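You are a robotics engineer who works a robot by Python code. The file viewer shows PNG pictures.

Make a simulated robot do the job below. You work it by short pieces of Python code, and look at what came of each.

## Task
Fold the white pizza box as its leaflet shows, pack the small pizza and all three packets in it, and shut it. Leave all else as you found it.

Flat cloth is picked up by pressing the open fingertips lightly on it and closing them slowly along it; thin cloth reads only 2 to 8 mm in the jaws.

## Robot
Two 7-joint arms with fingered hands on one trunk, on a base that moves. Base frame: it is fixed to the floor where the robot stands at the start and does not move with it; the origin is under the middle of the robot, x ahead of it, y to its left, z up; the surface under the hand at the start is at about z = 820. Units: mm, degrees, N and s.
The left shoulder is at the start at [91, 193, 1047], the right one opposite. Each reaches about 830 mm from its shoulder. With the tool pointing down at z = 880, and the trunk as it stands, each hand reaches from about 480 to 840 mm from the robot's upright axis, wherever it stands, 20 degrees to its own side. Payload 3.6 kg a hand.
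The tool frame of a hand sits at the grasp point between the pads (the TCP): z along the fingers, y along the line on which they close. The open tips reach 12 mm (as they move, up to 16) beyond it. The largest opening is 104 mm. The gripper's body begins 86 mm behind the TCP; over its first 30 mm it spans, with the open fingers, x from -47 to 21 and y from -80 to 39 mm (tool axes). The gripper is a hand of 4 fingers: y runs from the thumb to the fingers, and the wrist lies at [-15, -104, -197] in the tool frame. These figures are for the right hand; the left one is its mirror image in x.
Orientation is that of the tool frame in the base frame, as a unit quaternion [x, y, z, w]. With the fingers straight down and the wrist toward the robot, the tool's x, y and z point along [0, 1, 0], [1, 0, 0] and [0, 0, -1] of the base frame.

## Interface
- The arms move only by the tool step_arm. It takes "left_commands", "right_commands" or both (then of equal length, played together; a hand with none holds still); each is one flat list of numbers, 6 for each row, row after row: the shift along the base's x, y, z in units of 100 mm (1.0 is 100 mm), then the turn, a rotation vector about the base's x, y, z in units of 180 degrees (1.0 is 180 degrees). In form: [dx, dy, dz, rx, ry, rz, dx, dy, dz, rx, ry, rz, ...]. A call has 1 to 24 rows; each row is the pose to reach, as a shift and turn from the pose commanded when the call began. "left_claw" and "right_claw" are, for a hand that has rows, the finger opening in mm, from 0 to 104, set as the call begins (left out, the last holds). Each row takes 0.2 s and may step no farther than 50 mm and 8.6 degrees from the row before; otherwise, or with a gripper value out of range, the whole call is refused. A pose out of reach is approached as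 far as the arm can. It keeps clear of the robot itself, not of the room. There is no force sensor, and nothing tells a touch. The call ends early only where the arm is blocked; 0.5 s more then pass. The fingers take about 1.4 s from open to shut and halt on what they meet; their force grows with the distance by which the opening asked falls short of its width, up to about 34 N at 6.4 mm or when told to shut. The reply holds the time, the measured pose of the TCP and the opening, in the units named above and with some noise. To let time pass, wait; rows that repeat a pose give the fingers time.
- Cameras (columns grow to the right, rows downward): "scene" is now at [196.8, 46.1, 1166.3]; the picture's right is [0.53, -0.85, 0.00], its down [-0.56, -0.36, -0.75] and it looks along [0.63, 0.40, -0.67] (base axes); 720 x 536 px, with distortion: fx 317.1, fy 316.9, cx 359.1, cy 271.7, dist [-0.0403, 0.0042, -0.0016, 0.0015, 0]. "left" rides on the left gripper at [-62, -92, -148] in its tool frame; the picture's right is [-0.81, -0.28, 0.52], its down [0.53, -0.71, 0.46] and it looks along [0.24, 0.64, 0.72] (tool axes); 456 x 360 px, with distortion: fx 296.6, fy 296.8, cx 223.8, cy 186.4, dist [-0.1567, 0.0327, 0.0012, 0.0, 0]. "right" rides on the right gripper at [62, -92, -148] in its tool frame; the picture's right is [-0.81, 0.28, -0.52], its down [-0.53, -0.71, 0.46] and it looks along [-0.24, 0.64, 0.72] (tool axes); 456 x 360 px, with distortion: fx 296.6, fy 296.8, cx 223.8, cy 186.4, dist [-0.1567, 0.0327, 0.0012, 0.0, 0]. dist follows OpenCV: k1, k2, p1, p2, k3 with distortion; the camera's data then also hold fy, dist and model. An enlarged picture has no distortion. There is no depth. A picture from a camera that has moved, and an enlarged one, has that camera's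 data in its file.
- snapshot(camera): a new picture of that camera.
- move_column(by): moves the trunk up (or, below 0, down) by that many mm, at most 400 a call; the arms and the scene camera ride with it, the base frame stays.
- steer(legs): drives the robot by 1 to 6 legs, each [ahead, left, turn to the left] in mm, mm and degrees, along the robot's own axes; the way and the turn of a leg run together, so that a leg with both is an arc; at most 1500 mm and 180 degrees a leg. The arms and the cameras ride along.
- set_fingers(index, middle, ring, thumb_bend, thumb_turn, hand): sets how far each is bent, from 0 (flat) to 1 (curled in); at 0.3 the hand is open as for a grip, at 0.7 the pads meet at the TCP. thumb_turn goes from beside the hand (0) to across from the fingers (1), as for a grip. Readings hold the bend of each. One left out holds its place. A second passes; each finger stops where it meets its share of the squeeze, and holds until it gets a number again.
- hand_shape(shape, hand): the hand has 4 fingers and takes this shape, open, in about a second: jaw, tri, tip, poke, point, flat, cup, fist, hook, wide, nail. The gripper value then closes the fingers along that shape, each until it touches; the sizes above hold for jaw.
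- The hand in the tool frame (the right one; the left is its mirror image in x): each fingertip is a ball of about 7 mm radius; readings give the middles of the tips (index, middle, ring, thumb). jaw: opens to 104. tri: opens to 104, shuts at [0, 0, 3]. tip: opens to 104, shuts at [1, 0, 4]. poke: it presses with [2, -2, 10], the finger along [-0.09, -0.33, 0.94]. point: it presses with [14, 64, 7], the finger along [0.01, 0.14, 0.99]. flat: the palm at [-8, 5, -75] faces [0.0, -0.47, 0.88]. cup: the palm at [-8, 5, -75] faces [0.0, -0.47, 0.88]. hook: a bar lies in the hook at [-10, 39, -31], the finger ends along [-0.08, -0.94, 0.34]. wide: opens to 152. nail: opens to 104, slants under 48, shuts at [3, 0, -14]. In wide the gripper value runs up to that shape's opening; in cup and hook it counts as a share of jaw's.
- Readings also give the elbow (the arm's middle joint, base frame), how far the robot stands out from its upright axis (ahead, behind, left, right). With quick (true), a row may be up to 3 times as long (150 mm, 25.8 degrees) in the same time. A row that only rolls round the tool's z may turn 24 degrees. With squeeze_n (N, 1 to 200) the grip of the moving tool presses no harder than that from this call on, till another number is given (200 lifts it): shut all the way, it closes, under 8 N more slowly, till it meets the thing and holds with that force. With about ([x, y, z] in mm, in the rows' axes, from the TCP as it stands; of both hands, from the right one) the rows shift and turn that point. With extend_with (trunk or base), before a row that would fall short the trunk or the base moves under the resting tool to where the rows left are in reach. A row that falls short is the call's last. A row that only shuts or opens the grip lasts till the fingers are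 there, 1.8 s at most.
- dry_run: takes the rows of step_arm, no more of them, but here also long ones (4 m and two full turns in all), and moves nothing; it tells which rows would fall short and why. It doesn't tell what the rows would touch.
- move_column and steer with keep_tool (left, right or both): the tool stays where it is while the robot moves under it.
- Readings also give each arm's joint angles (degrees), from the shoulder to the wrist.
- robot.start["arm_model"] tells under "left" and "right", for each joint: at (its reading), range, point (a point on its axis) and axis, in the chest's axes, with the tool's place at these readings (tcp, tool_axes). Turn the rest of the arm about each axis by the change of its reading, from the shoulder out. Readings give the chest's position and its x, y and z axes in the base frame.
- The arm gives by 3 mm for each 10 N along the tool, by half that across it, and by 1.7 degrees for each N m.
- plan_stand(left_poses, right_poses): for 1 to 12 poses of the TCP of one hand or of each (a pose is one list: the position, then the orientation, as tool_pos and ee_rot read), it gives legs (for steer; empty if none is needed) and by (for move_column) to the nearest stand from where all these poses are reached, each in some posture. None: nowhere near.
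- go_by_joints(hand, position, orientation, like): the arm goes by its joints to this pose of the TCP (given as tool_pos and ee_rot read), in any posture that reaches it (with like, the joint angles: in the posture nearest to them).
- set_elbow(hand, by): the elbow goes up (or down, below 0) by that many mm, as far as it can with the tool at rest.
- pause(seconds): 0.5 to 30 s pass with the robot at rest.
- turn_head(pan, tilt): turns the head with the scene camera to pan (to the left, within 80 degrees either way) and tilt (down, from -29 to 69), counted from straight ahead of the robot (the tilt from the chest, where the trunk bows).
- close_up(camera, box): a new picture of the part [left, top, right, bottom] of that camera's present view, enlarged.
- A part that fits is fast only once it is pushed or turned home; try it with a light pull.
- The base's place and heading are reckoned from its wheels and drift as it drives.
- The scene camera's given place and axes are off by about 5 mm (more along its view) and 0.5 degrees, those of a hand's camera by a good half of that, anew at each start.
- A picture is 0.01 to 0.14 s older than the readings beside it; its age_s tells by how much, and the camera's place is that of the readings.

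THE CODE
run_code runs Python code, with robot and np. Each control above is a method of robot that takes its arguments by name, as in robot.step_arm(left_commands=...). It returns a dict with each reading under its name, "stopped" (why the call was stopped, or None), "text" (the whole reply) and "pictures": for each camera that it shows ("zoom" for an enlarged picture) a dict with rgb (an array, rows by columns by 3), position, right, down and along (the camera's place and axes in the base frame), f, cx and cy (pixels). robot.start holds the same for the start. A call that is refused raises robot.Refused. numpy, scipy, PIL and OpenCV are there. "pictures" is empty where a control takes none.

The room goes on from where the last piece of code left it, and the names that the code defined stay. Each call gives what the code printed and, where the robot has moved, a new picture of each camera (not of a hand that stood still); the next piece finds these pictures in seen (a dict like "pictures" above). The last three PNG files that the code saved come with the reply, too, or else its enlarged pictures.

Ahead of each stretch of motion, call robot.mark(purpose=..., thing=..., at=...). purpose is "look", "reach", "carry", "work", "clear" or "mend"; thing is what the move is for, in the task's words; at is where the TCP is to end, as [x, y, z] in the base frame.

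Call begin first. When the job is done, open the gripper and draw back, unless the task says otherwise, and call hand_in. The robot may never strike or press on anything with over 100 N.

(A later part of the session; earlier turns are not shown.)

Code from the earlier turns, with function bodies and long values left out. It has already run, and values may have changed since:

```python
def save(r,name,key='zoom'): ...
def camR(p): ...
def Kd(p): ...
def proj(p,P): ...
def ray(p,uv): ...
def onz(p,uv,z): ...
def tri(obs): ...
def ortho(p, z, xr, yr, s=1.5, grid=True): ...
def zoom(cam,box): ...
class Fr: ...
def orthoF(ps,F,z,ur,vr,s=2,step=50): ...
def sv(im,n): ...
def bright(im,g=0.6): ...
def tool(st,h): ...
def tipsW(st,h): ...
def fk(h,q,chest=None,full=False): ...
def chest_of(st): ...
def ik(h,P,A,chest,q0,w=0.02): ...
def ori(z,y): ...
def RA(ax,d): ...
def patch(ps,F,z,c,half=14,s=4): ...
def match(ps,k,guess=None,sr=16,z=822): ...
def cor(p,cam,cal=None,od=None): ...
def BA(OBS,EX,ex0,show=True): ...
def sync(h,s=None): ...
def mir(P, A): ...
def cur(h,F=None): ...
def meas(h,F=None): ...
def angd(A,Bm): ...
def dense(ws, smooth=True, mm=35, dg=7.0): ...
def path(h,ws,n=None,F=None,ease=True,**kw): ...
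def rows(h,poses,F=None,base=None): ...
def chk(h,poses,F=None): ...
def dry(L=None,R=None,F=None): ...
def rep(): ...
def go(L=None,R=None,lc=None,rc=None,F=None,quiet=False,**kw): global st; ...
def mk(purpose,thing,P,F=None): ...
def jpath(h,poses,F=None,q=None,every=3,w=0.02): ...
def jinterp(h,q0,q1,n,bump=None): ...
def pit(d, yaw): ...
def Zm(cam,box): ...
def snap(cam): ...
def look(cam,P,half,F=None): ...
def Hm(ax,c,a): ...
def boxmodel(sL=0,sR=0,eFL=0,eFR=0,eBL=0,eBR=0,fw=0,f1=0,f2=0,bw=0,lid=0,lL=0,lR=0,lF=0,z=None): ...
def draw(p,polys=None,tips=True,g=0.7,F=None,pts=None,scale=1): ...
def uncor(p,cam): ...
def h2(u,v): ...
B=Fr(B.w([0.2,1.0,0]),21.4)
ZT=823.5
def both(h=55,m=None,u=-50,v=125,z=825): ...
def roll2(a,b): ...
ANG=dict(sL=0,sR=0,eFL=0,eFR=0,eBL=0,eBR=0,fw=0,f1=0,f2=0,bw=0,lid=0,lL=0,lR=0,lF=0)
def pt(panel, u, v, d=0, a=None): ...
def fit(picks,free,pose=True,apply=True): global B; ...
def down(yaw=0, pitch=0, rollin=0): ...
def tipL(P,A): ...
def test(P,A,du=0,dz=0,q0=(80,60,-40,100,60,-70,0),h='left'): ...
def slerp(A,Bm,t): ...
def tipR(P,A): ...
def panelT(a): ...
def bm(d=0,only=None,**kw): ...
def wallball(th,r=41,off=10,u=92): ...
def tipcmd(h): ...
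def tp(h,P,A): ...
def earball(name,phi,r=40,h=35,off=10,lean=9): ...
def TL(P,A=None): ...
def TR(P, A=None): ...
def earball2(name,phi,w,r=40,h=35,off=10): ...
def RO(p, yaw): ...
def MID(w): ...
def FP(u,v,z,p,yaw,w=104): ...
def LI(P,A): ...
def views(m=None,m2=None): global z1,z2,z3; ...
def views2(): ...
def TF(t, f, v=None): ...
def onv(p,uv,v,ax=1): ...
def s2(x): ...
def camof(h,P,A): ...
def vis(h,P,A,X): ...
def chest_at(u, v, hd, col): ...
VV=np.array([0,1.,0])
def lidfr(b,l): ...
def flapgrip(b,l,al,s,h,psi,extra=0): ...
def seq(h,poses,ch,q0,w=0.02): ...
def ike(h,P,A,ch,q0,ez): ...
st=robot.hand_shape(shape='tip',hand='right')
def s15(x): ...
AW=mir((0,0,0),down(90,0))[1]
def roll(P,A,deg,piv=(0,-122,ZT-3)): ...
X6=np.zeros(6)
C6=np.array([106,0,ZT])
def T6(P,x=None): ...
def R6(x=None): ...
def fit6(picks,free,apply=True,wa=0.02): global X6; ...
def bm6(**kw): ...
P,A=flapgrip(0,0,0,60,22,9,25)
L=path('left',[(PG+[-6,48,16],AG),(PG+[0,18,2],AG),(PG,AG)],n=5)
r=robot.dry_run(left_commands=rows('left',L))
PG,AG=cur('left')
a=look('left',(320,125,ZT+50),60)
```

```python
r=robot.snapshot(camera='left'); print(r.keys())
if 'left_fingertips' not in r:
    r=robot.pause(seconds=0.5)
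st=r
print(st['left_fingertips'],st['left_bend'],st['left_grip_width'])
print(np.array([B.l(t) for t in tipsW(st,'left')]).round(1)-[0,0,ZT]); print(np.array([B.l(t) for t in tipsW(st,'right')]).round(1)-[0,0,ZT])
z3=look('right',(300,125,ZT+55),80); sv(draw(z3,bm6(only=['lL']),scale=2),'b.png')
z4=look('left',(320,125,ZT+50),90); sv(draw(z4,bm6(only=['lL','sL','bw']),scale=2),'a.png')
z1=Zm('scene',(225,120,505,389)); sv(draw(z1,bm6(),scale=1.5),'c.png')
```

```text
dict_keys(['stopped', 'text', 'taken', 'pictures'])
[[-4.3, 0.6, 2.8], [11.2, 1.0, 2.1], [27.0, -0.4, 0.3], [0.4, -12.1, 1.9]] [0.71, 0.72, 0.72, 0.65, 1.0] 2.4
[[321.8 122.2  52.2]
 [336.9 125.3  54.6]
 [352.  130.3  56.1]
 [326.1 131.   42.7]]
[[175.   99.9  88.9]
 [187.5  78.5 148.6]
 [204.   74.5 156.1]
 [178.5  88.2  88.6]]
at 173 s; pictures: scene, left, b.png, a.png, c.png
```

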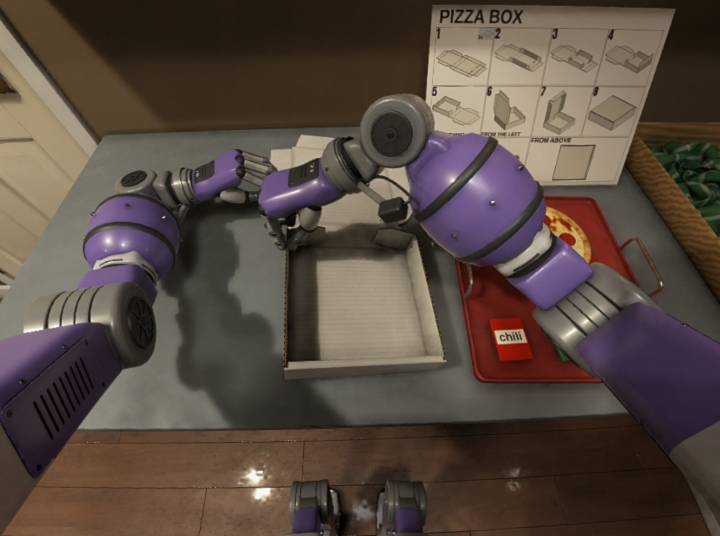

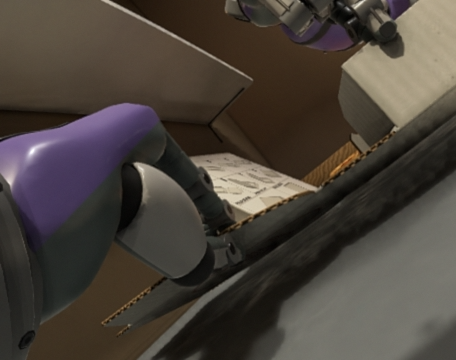

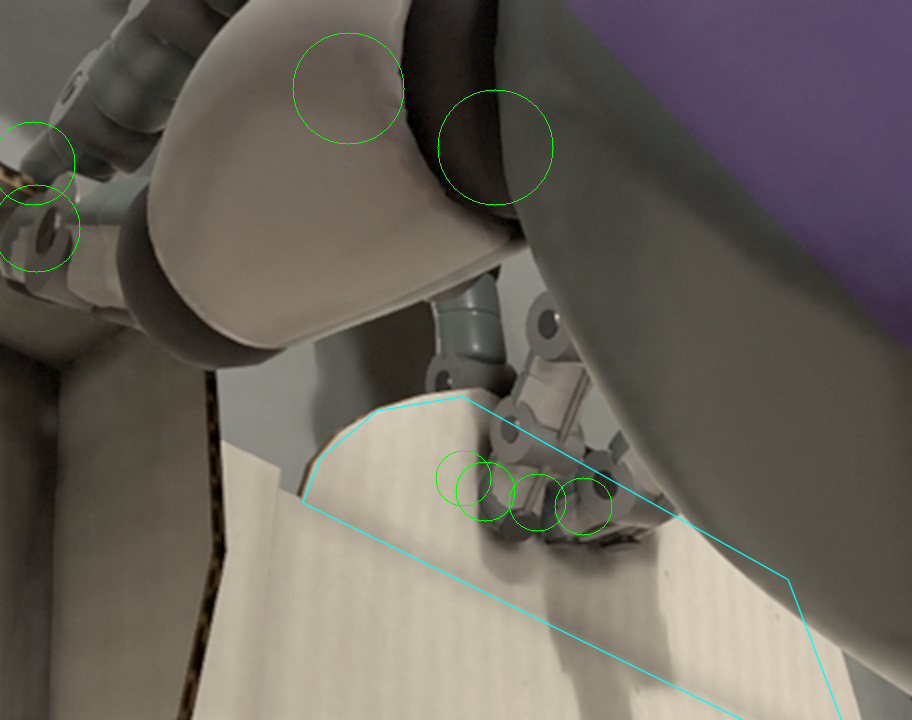

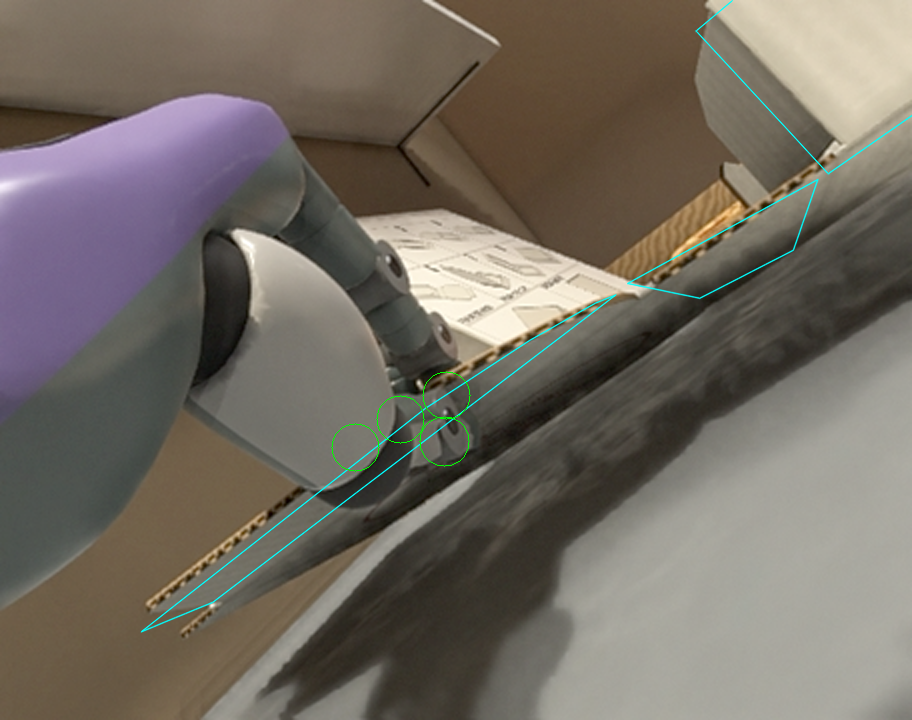

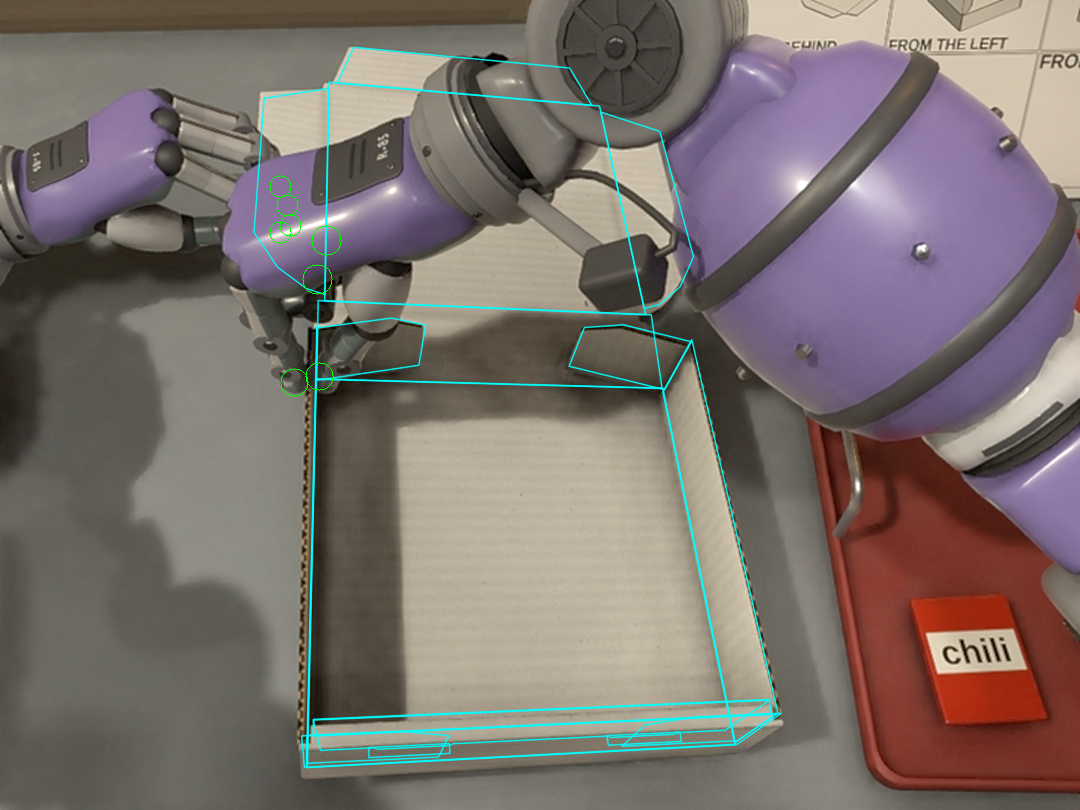

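```python
X6=X6+np.array([-2,0,-2,-0.7,0,-0.3])
def T6p(P,A): return T6(P),R6()@A
ws=[T6p((182,96,ZT+68),AW),T6p((205,45,ZT+76),AW),T6p((238,0,ZT+72),AW),T6p((239,0,ZT+45),AW),T6p((237,0,ZT+29),AW)]
P0,A0=cur('right')
R=[(P0+[0,0,2],A0)]+path('right',ws,n=10)
r=robot.dry_run(right_commands=rows('right',R)); print(r['text'][:30]); jpath('right',R)
mk('reach','back ears',ws[-1][0])
go(None,R[:8],rc=104,squeeze_n=200)
print(np.array([B.l(t) for t in tipsW(st,'right')]).round(1)-[0,0,ZT])
z1=Zm('scene',(225,120,505,389)); sv(draw(z1,bm6(),scale=1.5),'c.png')
p=snap('right'); sv(draw(p,bm6(),scale=2),'b.png')
Rrest=R[8:]
```

```text
every row is in reach
right fi
0 [ 70.  16. -47. 100.  74. -74. -34.] 0.0 0.0 [  15. -256.  977.]
3 [ 74.  18. -47.  99.  77. -78. -37.] 0.0 0.0 [  26. -268.  993.]
6 [ 75.  22. -43.  91.  83. -81. -47.] 0.0 0.0 [  25. -292. 1005.]
9 [ 74.  22. -43.  84.  83. -79. -55.] 0.0 0.0 [  21. -289.  998.]
10 [ 72.  21. -43.  84.  82. -78. -56.] 0.0 0.0 [  18. -287.  993.]
left P [325.6 125.7 877.3] err [-0.6 -1.1 -0.2] 0.3 w 0.0 q [  66   15    8   41   98  -94 -104] el [ 24. 275. 974.]
right P [241.4  -8.7 919.4] err [ 1.3 -0.3  2.1] 0.2 w 103.4 q [ 76  22 -42  87  84 -82 -51] el [  27. -295. 1010.]
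[[238.   49.  102.8]
 [249.7 -20.1 142.4]
 [265.4 -23.7 151.3]
 [244.1 -67.6  84.4]]
at 175 s; pictures: scene, right, c.png, b.png
```

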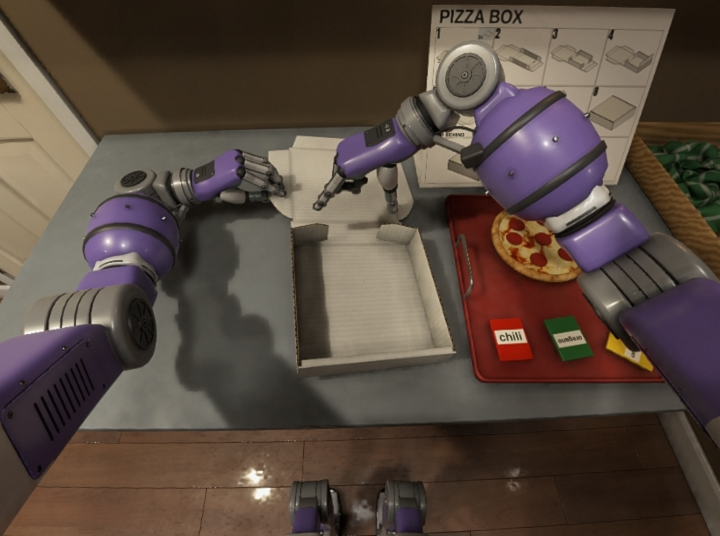

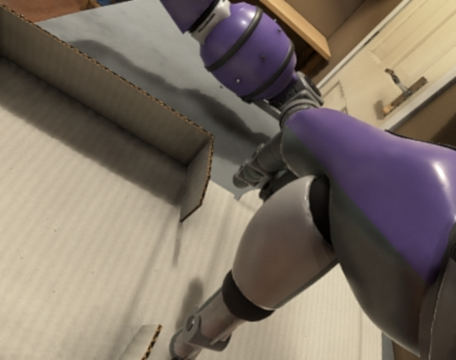

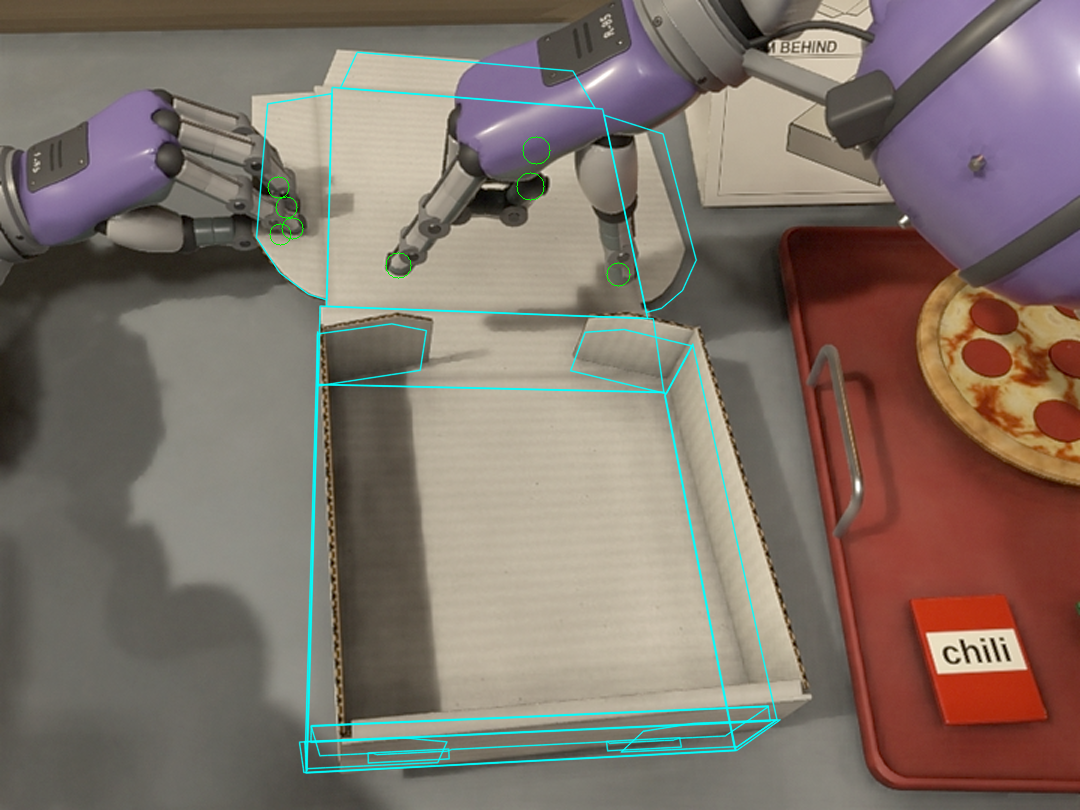

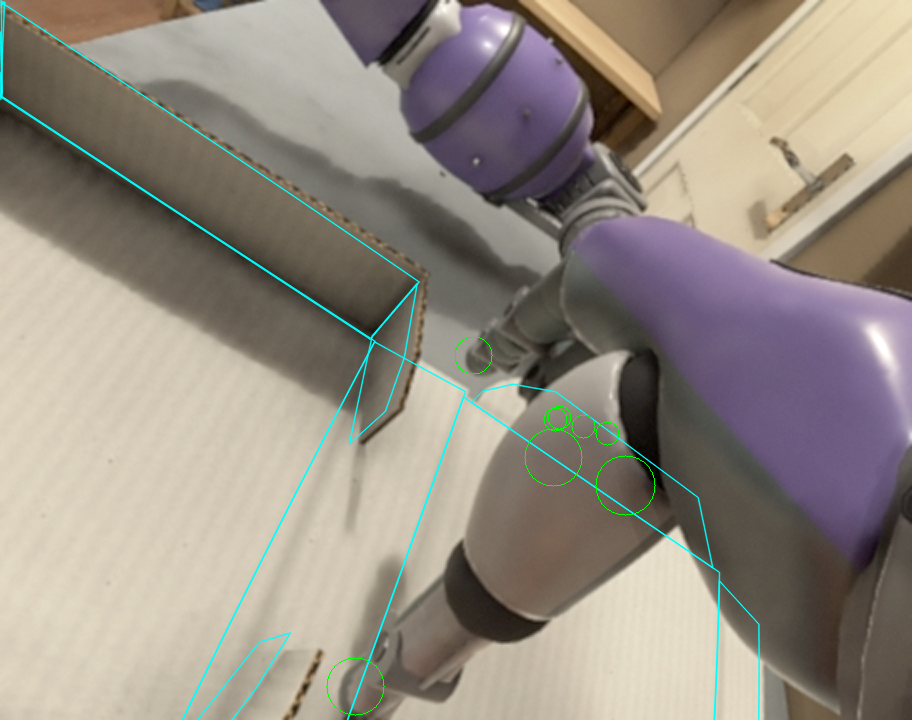

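```python
z1=Zm('scene',(262,205,462,380)); sv(draw(z1,None,tips=False,scale=1.5),'a.png')
z2=Zm('scene',(255,125,435,259)); sv(draw(z2,None,tips=False,scale=1.5),'b.png')
z3=snap('right'); sv(draw(z3,None,tips=False,scale=2),'c.png')
print(z1['rgb'].shape)
```

```text
(540, 720, 3)
at 175 s; pictures: a.png, b.png, c.png
```

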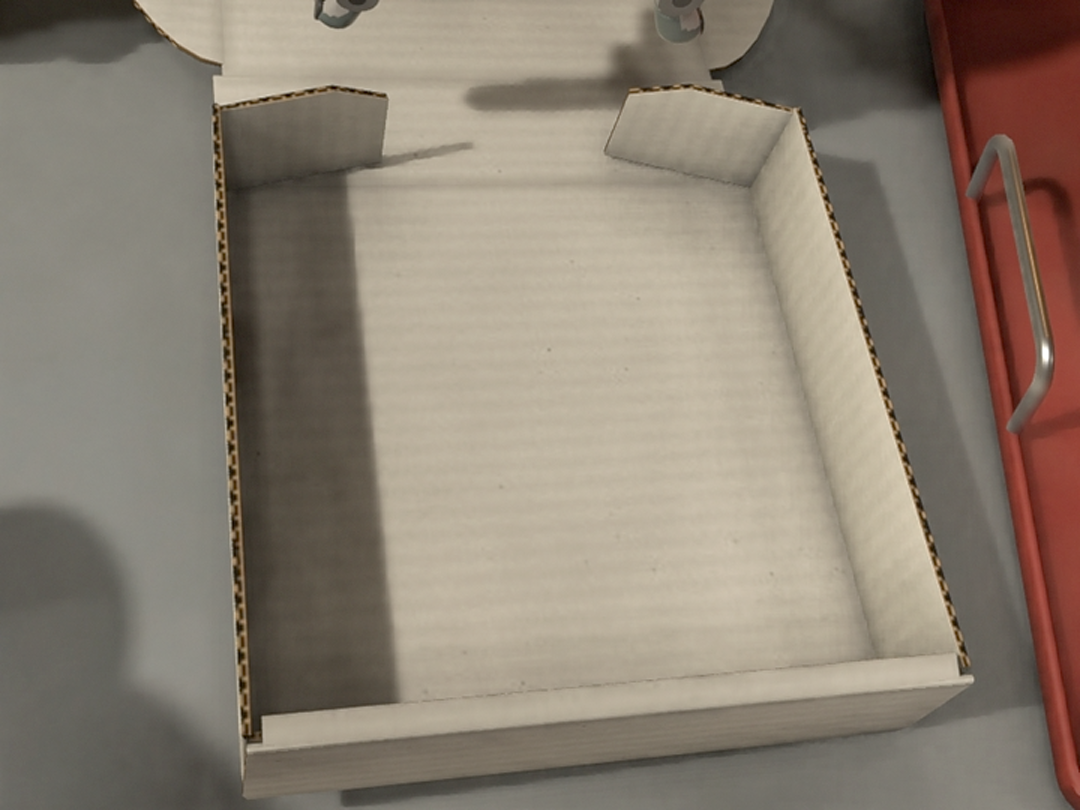

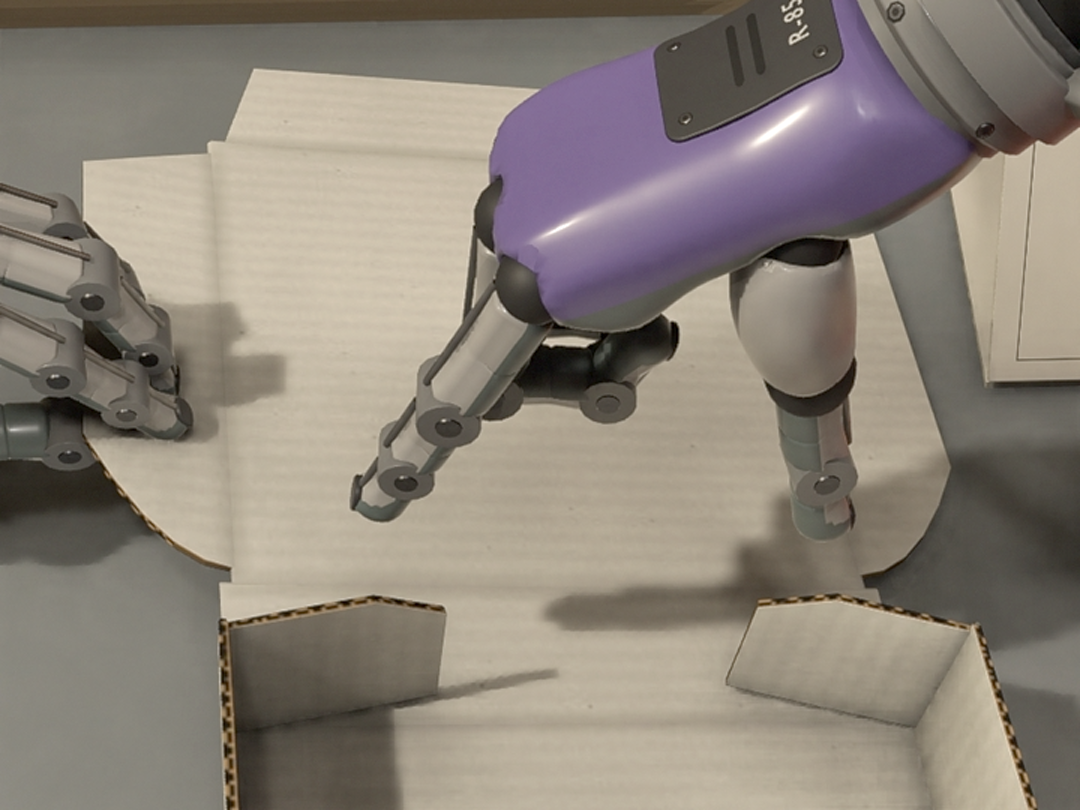

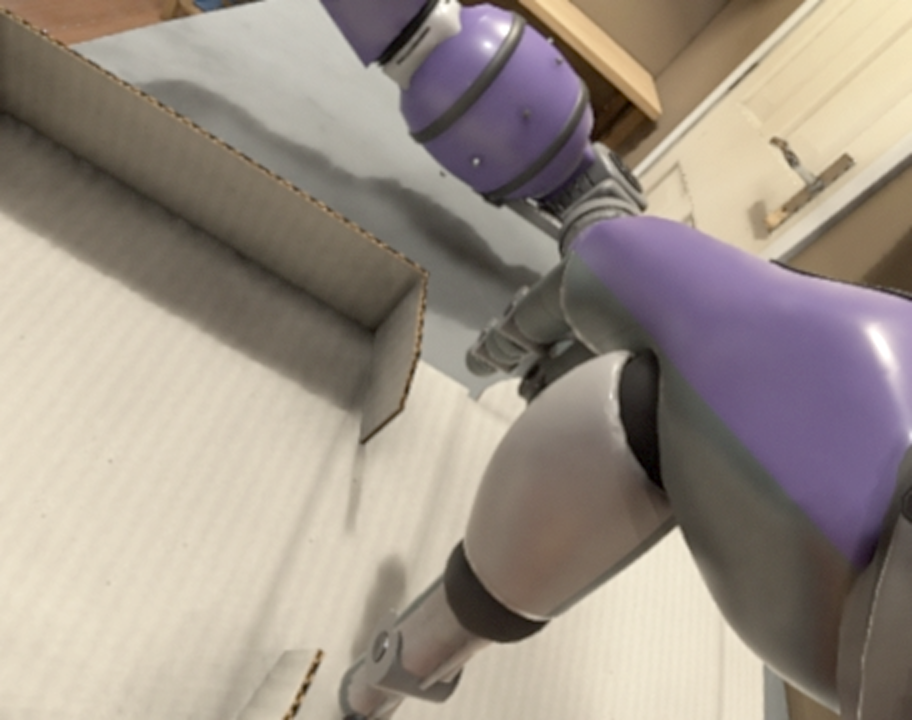

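```python
picks=[(z1,s15((215,106)),('sL',210.5,153.5,1.5)),(z1,s15((798,110)),('sR',210.5,-153.5,1.5)),(z1,s15((248,737)),('sL',1,153.5,1.5)),(z1,s15((965,667)),('sR',1,-153.5,1.5)),(z1,s15((244,798)),('fw',0,103.5,3)),(z1,s15((903,729)),('fw',0,-103.5,3)),
(z1,s15((386,96)),('eBL',270,142,1.5)),(z1,s15((631,91)),('eBR',270,-142,1.5)),(z1,s15((382,161)),('eBL',270,105.3,0)),(z1,s15((605,153)),('eBR',270,-105.3,0)),
(z2,s15((254,68)),('lF',512,81)),(z2,s15((83,162)),('lL',445.5,141)),(z2,s15((208,142)),('lid',469,98.3)),(z2,s15((220,584)),('bw',265,102)),(z2,s15((878,589)),('bw',265,-102)),(z2,s15((951,467)),('lR',318,-141)),
(z3,s2((425,272)),('sL',210.5,153.5,1.5)),(z3,s2((362,441)),('eBL',270,105.3,1.5)),(z3,s2((403,408)),('eBL',270,142,1.5)),(z3,s2((320,651)),('eBR',270,-142,1.5)),(z3,s2((375,332)),('sL',209,103.8,0))]
fit6(picks,['bw','lid','eBL','eBR','lL','sL','sR'],wa=0.1)
for m in[('lL',325,120,1.5),('lL',318,141,1.5),('floor',213,102,3),('floor',213,-102,3),('floor',0,-102,3),('lR',445,-141,3),('lR',318,-141,3),('eBL',270,105),('eBR',270,-105)]: print(m,(T6(pt(*m))-[0,0,ZT]).round(1))
def loc6(P): return (np.array(P)-C6-X6[:3])@R6()+C6
print(np.array([loc6(B.l(t)) for t in tipsW(st,'right')]).round(1)-[0,0,ZT]); print(np.array([loc6(B.l(t)) for t in tipsW(st,'left')]).round(1)-[0,0,ZT])
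```

```text
X6 [ 11.  -14.3  20.9  10.7  -1.9   5.9] {'bw': np.float64(-1.3), 'lid': np.float64(-0.7), 'eBL': np.float64(78.6), 'eBR': np.float64(75.4), 'lL': np.float64(7.5), 'sL': np.float64(89.0), 'sR': np.float64(90.9)} res [1.7 2.2 1.2 1.1 0.4 0.3 1.5 1.3 1.8 0.3 0.4 0.4 0.7 0.8 0.6 1.  0.1 2.  2.  1.4 1.9]
('lL', 325, 120, 1.5) [321.9 125.7  48.6]
('lL', 318, 141, 1.5) [312.8 144.8  55.2]
('floor', 213, 102, 3) [212.5  96.9  40.4]
('floor', 213, -102, 3) [ 234.3 -102.4    2.6]
('floor', 0, -102, 3) [  22.6 -124.2   -4.4]
('lR', 445, -141, 3) [ 469.  -115.3   -4.2]
('lR', 318, -141, 3) [ 342.8 -129.2   -4.1]
('eBL', 270, 105) [227.5  40.2  36.1]
('eBR', 270, -105) [240.3 -46.1  17.8]
[[235.5  64.1  66.9]
 [241.3   2.6 118.6]
 [256.9  -0.9 127.8]
 [229.  -53.9  70.7]]
[[322.3 116.6   2.6]
 [338.7 119.8   3.6]
 [355.8 124.2   3.6]
 [327.3 123.7  -8.6]]
at 175 s; pictures: none, as the robot has not moved
```

```python
ws=[T6p((240,0,ZT+52),AW),T6p((238,0,ZT+31),AW),T6p((224,0,ZT+26),AW),T6p((208,0,ZT+25),AW)]
R=path('right',ws,n=7)
mk('work','back ears, hold them in',ws[-1][0])
go(None,R)
print(np.array([loc6(B.l(t)) for t in tipsW(st,'right')]).round(1)-[0,0,ZT])
z1=Zm('scene',(255,170,475,380)); sv(draw(z1,bm6(),tips=True,scale=1.5),'a.png')
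z3=snap('right'); sv(draw(z3,bm6(),tips=True,scale=2),'c.png')
```

```text
left P [325.5 125.7 877.5] err [-0.8 -1.1  0. ] 0.2 w 0.0 q [  66   15    8   41   98  -94 -104] el [ 24. 275. 974.]
right P [218.8  -6.8 871.9] err [ 0.7  1.8 -0.4] 0.4 w 103.5 q [ 70  24 -42  88  84 -79 -58] el [   5. -298.  984.]
[[208.8  59.2  22.9]
 [217.5  -2.3  71.9]
 [233.2  -5.2  81. ]
 [208.5 -58.4  22.7]]
at 176 s; pictures: scene, right, a.png, c.png
```

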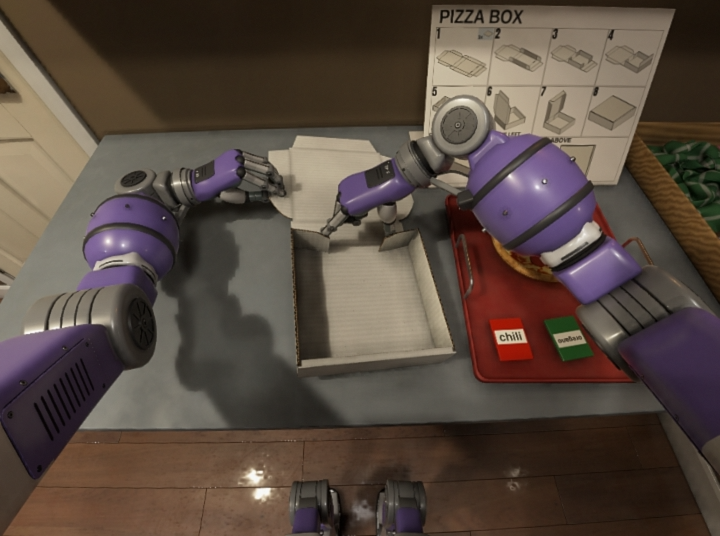

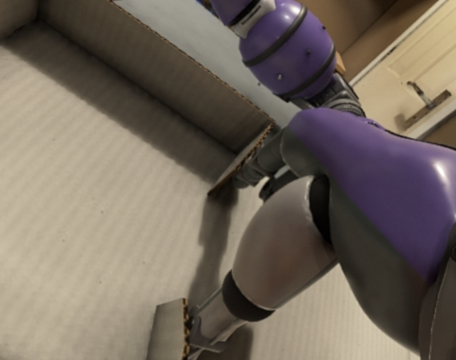

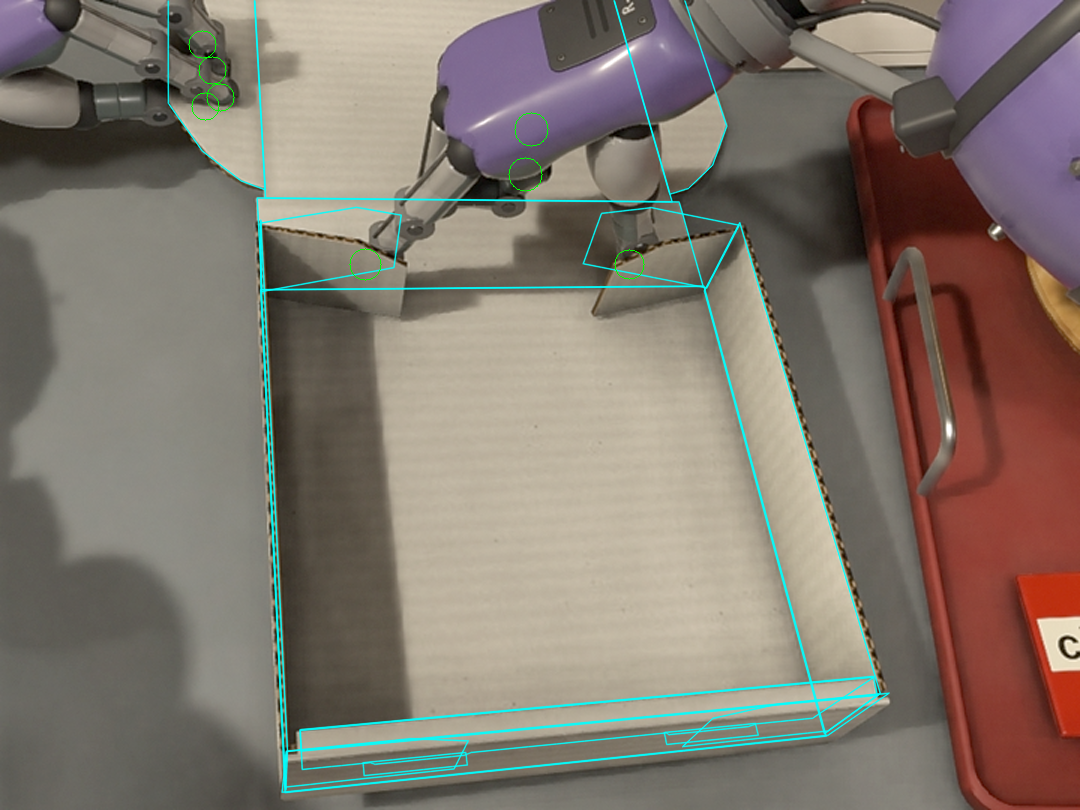

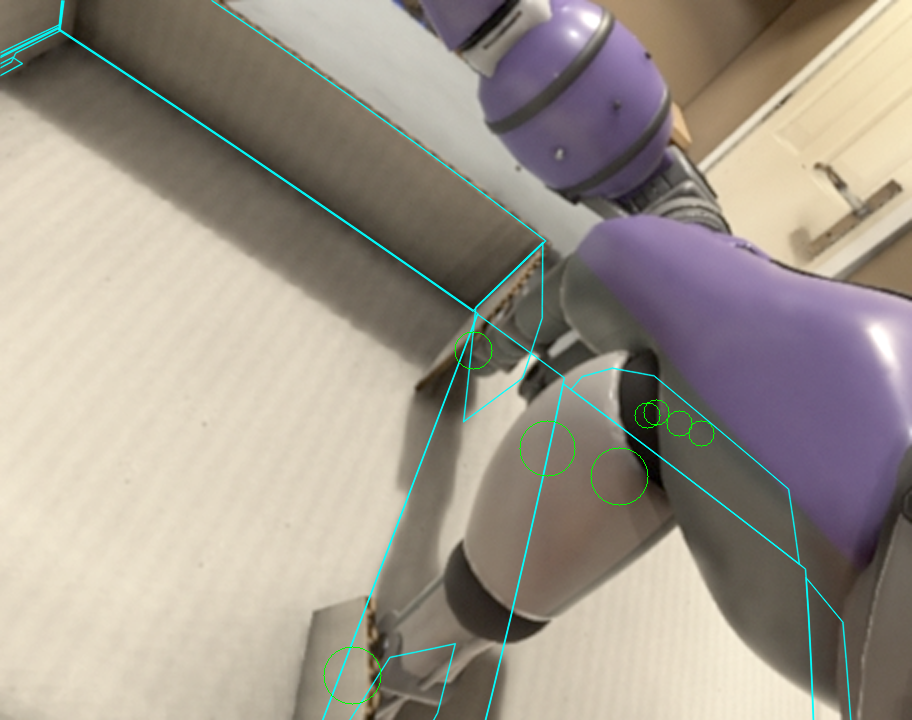

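```python
def flapT(b,l,al):
    H,d,n=lidfr(b,l); a=np.radians(al); e=np.cos(a)*VV+np.sin(a)*n; m=-np.sin(a)*VV+np.cos(a)*n
    return H+98.3*VV,np.array([d,e,m]).T
PL,AL=cur('left'); PLl=loc6(PL); ALl=R6().T@AL
o,Fm=flapT(-1.3,-0.7,7.5); gP=Fm.T@(PLl-o); gA=Fm.T@ALl
tipl=np.array([0,-6,2.3]); gC=gP+gA@tipl
print('grip in flap frame',gP.round(1),gC.round(1))
def Lpose(b,l,al,ex=0,ro=0):
    # ex: extra lead of the hand about the flap crease; ro: lag of the hand about the flap's width direction
    o,Fm=flapT(b,l,al); A=Fm@RA([0,1,0],ro)@RA([1,0,0],ex)@gA
    return o+Fm@gC-A@tipl,A
Xf=np.array([X6[0]+0.5,X6[1]+3,0,0,0,X6[5]])
L=[];R=[]
for zl,tau in((17,0),(10,0.05),(8,0.25),(8,0.5),(8,0.75),(7,0.93),(5,1)):
    x=(1-tau)*X6+tau*Xf
    P,A=Lpose(-1.3+24*tau,-0.7+3*tau,7.5+7*tau,3*tau); L.append((T6(P,x),R6(x)@A))
    R.append((T6((208,0,ZT+zl),x),R6(x)@AW))
print([ (l[0]-[0,0,ZT]).round() for l in L]); print([(l[0]-[0,0,ZT]).round() for l in R])
r=robot.dry_run(left_commands=rows('left',L),right_commands=rows('right',R)); print(r['text'][:100]); jpath('left',L); jpath('right',R)
```

```text
grip in flap frame [64.4 24.1  4.8] [65.  23.6 -1.6]
[array([326., 127.,  54.]), array([326., 127.,  54.]), array([325., 126.,  55.]), array([323., 127.,  55.]), array([319., 128.,  56.]), array([315., 129.,  56.]), array([313., 130.,  56.])]
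[array([218.,  -7.,  41.]), array([218.,  -5.,  33.]), array([218.,  -4.,  26.]), array([219.,  -3.,  20.]), array([219.,  -2.,  14.]), array([219.,  -1.,   9.]), array([219.,  -1.,   5.])]
every row is in reach
left fingertips at the last pose, as now bent (base frame): [[594.0, 553.0, 87
0 [  66.   15.    8.   41.   98.  -94. -104.] 0.0 0.0 [ 26. 276. 972.]
3 [  65.   15.    8.   43.   99.  -96. -116.] 0.0 0.0 [ 22. 276. 968.]
6 [  60.   14.   10.   51.  100.  -97. -125.] 0.0 0.0 [  1. 275. 949.]
0 [ 69.  23. -43.  88.  84. -78. -59.] 0.0 0.0 [   3. -297.  982.]
3 [ 70.  22. -46.  86.  79. -79. -56.] 0.0 0.0 [   9. -287.  983.]
6 [ 72.  20. -49.  84.  75. -80. -54.] 0.0 0.0 [  16. -277.  986.]
at 176 s; pictures: scene
```

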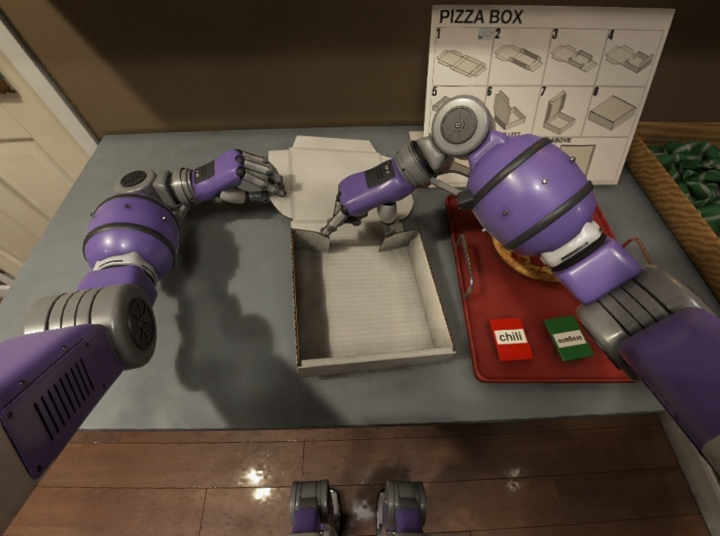

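```python
print([(P+A@[15,-104,-197]-[0,0,ZT]).round() for P,A in L[::3]],[(P+A@[-62,-92,-148]-[0,0,ZT]).round() for P,A in L[::3]])
mk('work','back wall and lid, fold up',R[-1][0])
go(L,R)
Bold=B; B=Fr(Bold.w(np.r_[T6((0,0,ZT),Xf)[:2],0]),Bold.ang+Xf[5]); X6=np.zeros(6); ANG.update(bw=23,lid=2,lL=14,eBL=107,eBR=107)
rep()
print(np.array([B.l(t) for t in tipsW(st,'right')]).round(1)-[0,0,ZT]); print(np.array([B.l(t) for t in tipsW(st,'left')]).round(1)-[0,0,ZT])
z1=Zm('scene',(235,110,515,385)); sv(draw(z1,bm(),tips=True,scale=1.5),'a.png')
z3=snap('right'); sv(draw(z3,bm(),tips=True,scale=2),'c.png')
z4=snap('left'); sv(draw(z4,bm(),tips=True,scale=2),'b.png')
```

```text
[array([299., 347.,  81.]), array([295., 347.,  81.]), array([276., 349.,  77.])] [array([234., 287.,  55.]), array([236., 289.,  40.]), array([229., 291.,  23.])]
left P [310.8 130.2 878.5] err [-2.1  0.6 -0.6] 0.4 w 0.0 q [  60   14   11   50  100  -97 -125] el [ -1. 273. 949.]
right P [218.8   0.5 832.7] err [-0.2  1.3  4.2] 0.4 w 104.0 q [ 72  20 -49  84  75 -80 -54] el [  17. -278.  987.]
left P [312.8 120.9 878.5] err [-2.   0.8 -0.6] 0.4 w 0.0 q [  60   14   11   50  100  -97 -125] el [ 18. 295. 949.]
right P [208.    1.3 832.7] err [-0.   1.3  4.2] 0.4 w 104.0 q [ 72  20 -49  84  75 -80 -54] el [ -21. -255.  987.]
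[[206.3  60.2   8. ]
 [216.6  -3.   56.8]
 [232.3  -5.8  65.9]
 [208.1 -59.3   8.3]]
[[308.8 117.8  50.7]
 [324.5 120.4  59.4]
 [336.4 125.8  67.8]
 [317.3 125.7  43.9]]
at 178 s; pictures: scene, right, left, a.png, c.png, b.png
```

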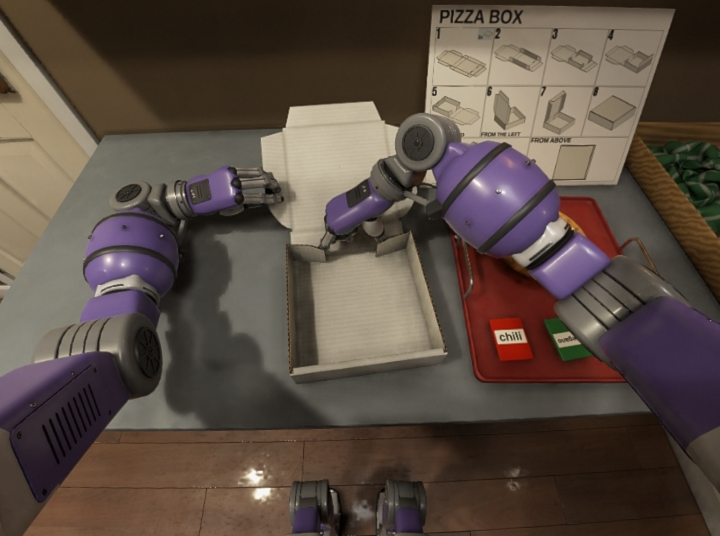

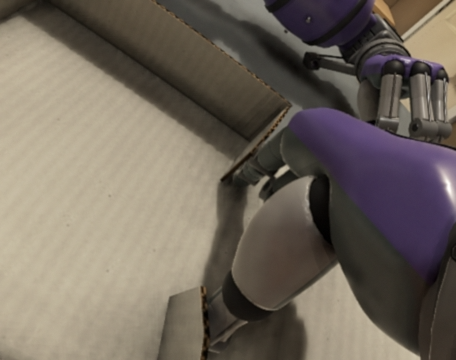

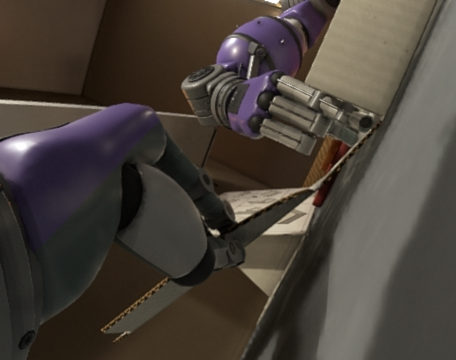

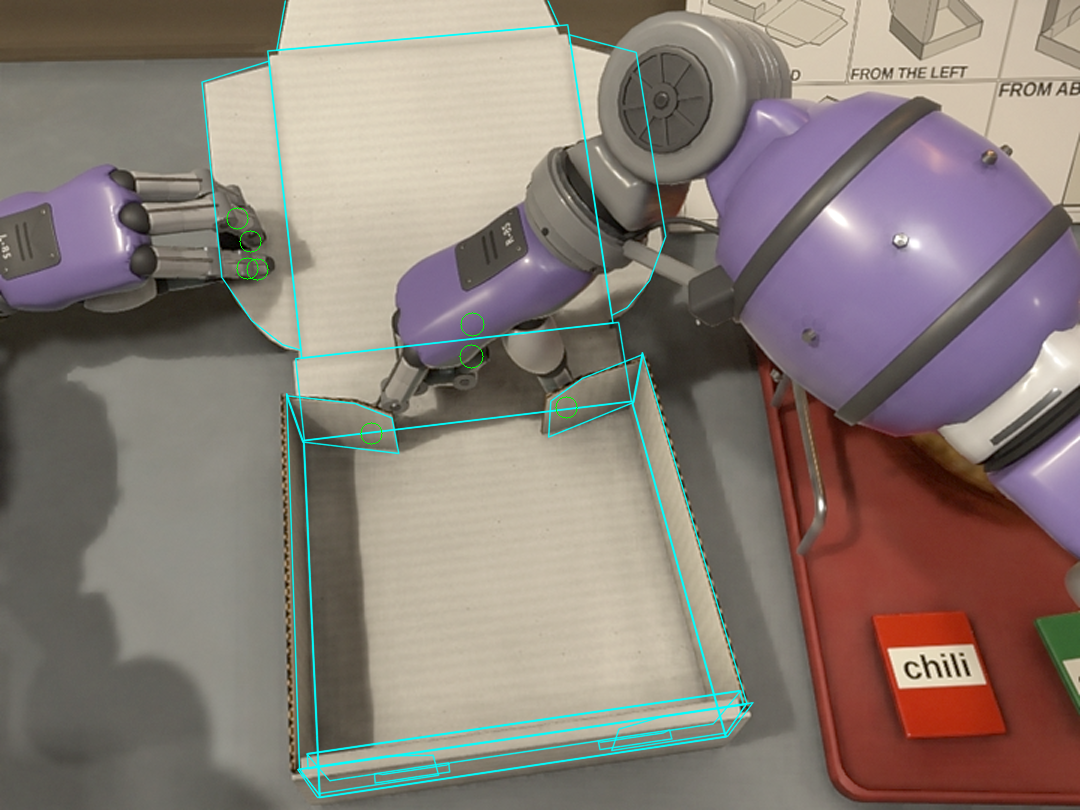

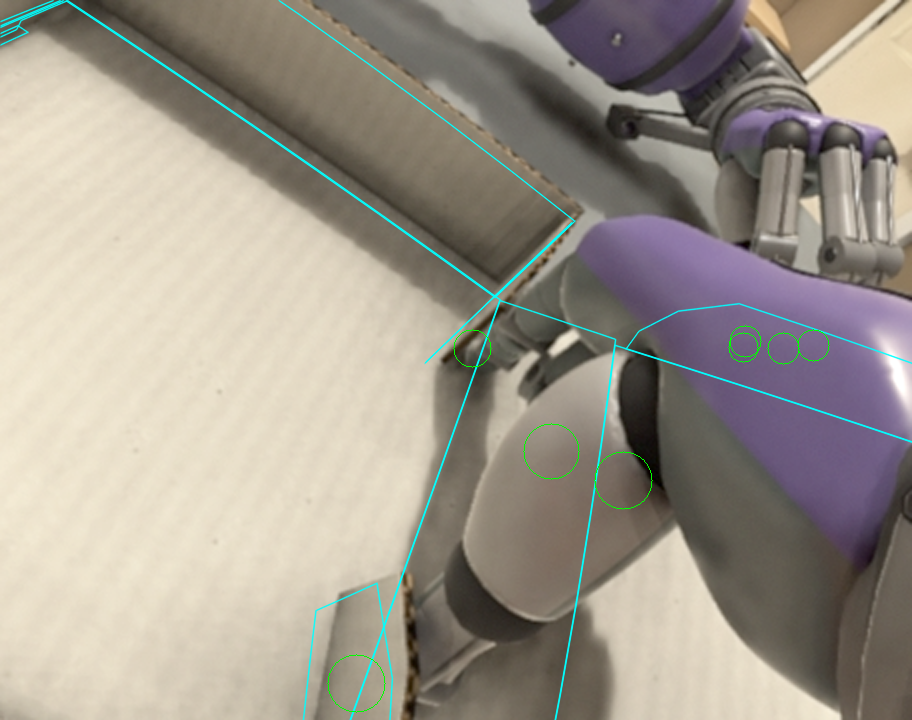

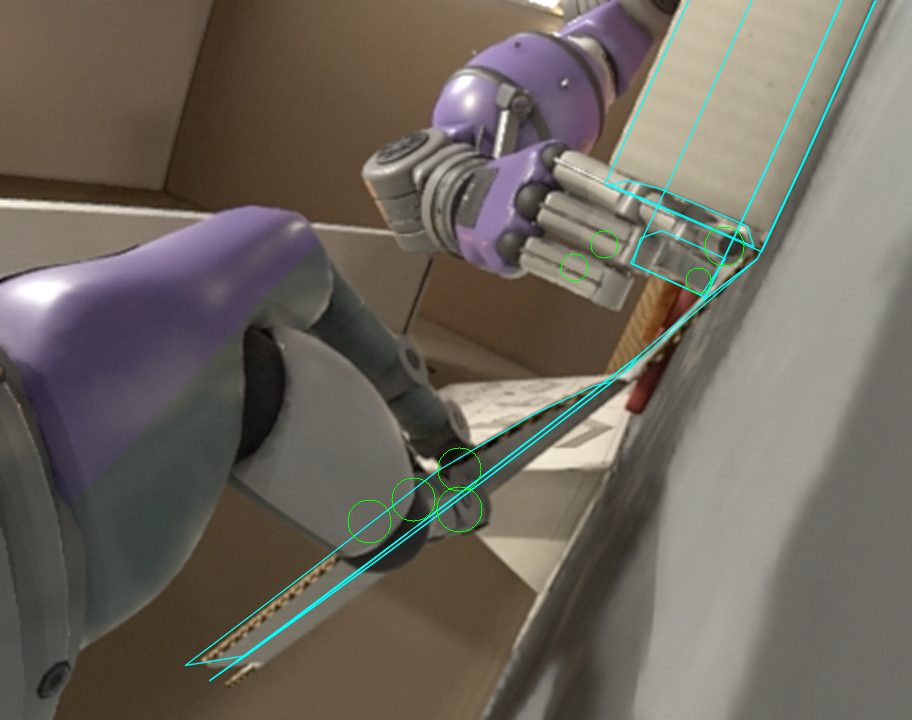

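```python
B=Fr(B.w([-1,2,0]),B.ang)
PRp,ARp=cur('right'); print(PRp)
tipc=PRp+ARp@[0,0,2]
def Rlean(le,dz=0):
    A=RA([0,1,0],-le)@ARp; return tipc+[-7*np.radians(le),0,dz]-A@[0,0,2],A
dL=cur('left')[0]-Lpose(22.7,2.3,14.5,3)[0]; print(dL)
K=[(28,4,17,6,1),(34,6,20,9,4),(40,8,23,11,9),(46,10,26,13,14),(52,12,29,15,19),(58,14,32,16,23),(64,16,35,17,27),(70,17,38,17,30),(74,18,40,17,32)]
L=[];R=[]
for b,l,al,ex,le in K:
    P,A=Lpose(b,l,al,ex,ro=0); L.append((P+dL*[1,0.5,1],A)); R.append(Rlean(le,-1.5))
for P,A in L: print((P-[0,0,ZT]).round(),(P+A@[15,-104,-197]-[0,0,ZT]).round(),(P+A@[-62,-92,-148]-[0,0,ZT]).round())
r=robot.dry_run(left_commands=rows('left',L),right_commands=rows('right',R)); print(r['text'][:400]); jpath('left',L,every=2); jpath('right',R)
print(chk('left',L))
```

```text
[209.   -2.  828.5]
[ 1. -2.  0.]
[308. 118.  67.] [281. 337. 104.] [237. 287.  40.]
[298. 117.  79.] [252. 330. 129.] [220. 283.  56.]
[287. 116.  89.] [220. 322. 144.] [202. 279.  65.]
[274. 116.  97.] [186. 313. 153.] [182. 273.  70.]
[261. 115. 104.] [150. 302. 154.] [161. 267.  70.]
[246. 114. 109.] [118. 292. 147.] [143. 260.  64.]
[232. 113. 112.] [ 87. 282. 134.] [125. 253.  55.]
[218. 112. 113.] [ 63. 273. 117.] [112. 247.  44.]
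[208. 111. 112.] [ 48. 267. 103.] [104. 243.  34.]
every row is in reach
left fingertips at the last pose, as now bent (base frame): [[510.0, 501.0, 931.0], [506.0, 500.0, 949.0], [500.0, 500.0, 963.0], [505.0, 512.0, 937.0]]
right fingertips at the last pose, as now bent (base frame): [[530.0, 451.0, 825.0], [544.0, 387.0, 872.0], [554.0, 389.0, 888.0], [587.0, 347.0, 826.0]]
0 [  54.   14.   11.   66.   97.  -93. -124.] 0.0 0.0 [ -5. 297. 930.]
2 [  42.   12.   13.   91.   90.  -85. -126.] 0.0 0.0 [-60. 296. 901.]
4 [  31.    8.   14.  110.   82.  -76. -134.] 0.0 0.0 [-121.  282.  880.]
6 [  19.    0.   15.  120.   80.  -67. -153.] 0.0 0.0 [-188.  252.  873.]
8 [  10.    5.    8.  122.   90.  -51. -171.] 1.2 0.8 [-237.  281.  880.]
0 [ 71.  20. -49.  85.  74. -79. -54.] 0.0 0.0 [ -23. -257.  984.]
3 [ 66.  25. -49.  98.  66. -71. -54.] 0.0 0.0 [ -53. -279.  970.]
6 [ 59.  29. -50. 107.  55. -61. -55.] 0.0 0.0 [ -85. -294.  957.]
8 [ 56.  30. -50. 110.  50. -57. -56.] 0.0 0.0 [ -98. -299.  951.]
[15.4 10. ]
at 178 s; pictures: scene
```

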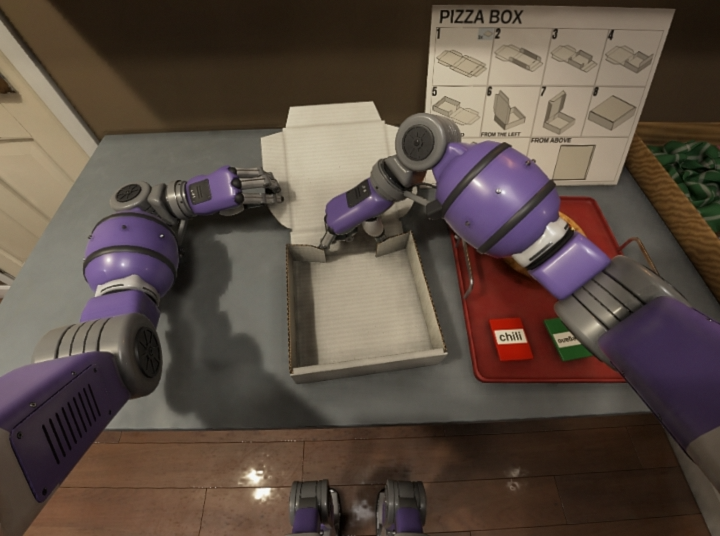

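```python
KK=np.array([(22.7,2.3,14.5,3,0)]+K,float)
def kp(x):
    b,l,al,ex,le=[np.interp(x,np.arange(len(KK)),KK[:,i]) for i in range(5)]
    P,A=Lpose(b,l,al,ex); return (P+dL*[1,0.5,1],A),Rlean(le,-1.5)
xs=np.linspace(0,5.5,8)[1:]; L=[kp(x)[0] for x in xs]; R=[kp(x)[1] for x in xs]; print(chk('left',L))
mk('work','back wall and lid, fold up',L[-1][0])
go(L,R)
ANG.update(bw=55,lid=13,lL=30)
print(np.array([B.l(t) for t in tipsW(st,'right')]).round(1)-[0,0,ZT]); print(np.array([B.l(t) for t in tipsW(st,'left')]).round(1)-[0,0,ZT])
z1=Zm('scene',(200,60,520,385)); sv(draw(z1,bm(),tips=True,scale=1.5),'a.png')
z4=snap('left'); sv(draw(z4,bm(),tips=True,scale=2),'b.png')
```

```text
[12.1  7.6]
left P [253.  113.2 931.2] err [-0.7 -1.   1. ] 0.3 w 0.0 q [  27   12   10  113   85  -68 -137] el [-141.  307.  882.]
right P [206.6  -0.  831.3] err [0.8 2.  4.4] 0.1 w 87.7 q [ 63  28 -51 103  60 -65 -54] el [ -65. -291.  969.]
[[206.7  59.1   6.2]
 [197.7  -4.2  55.4]
 [209.1  -7.   69.5]
 [208.2 -58.7   6.7]]
[[254.5 111.1 101.6]
 [258.5 114.3 117.8]
 [260.3 118.6 132.7]
 [259.5 122.7 103.9]]
at 181 s; pictures: scene, right, left, a.png, b.png
```

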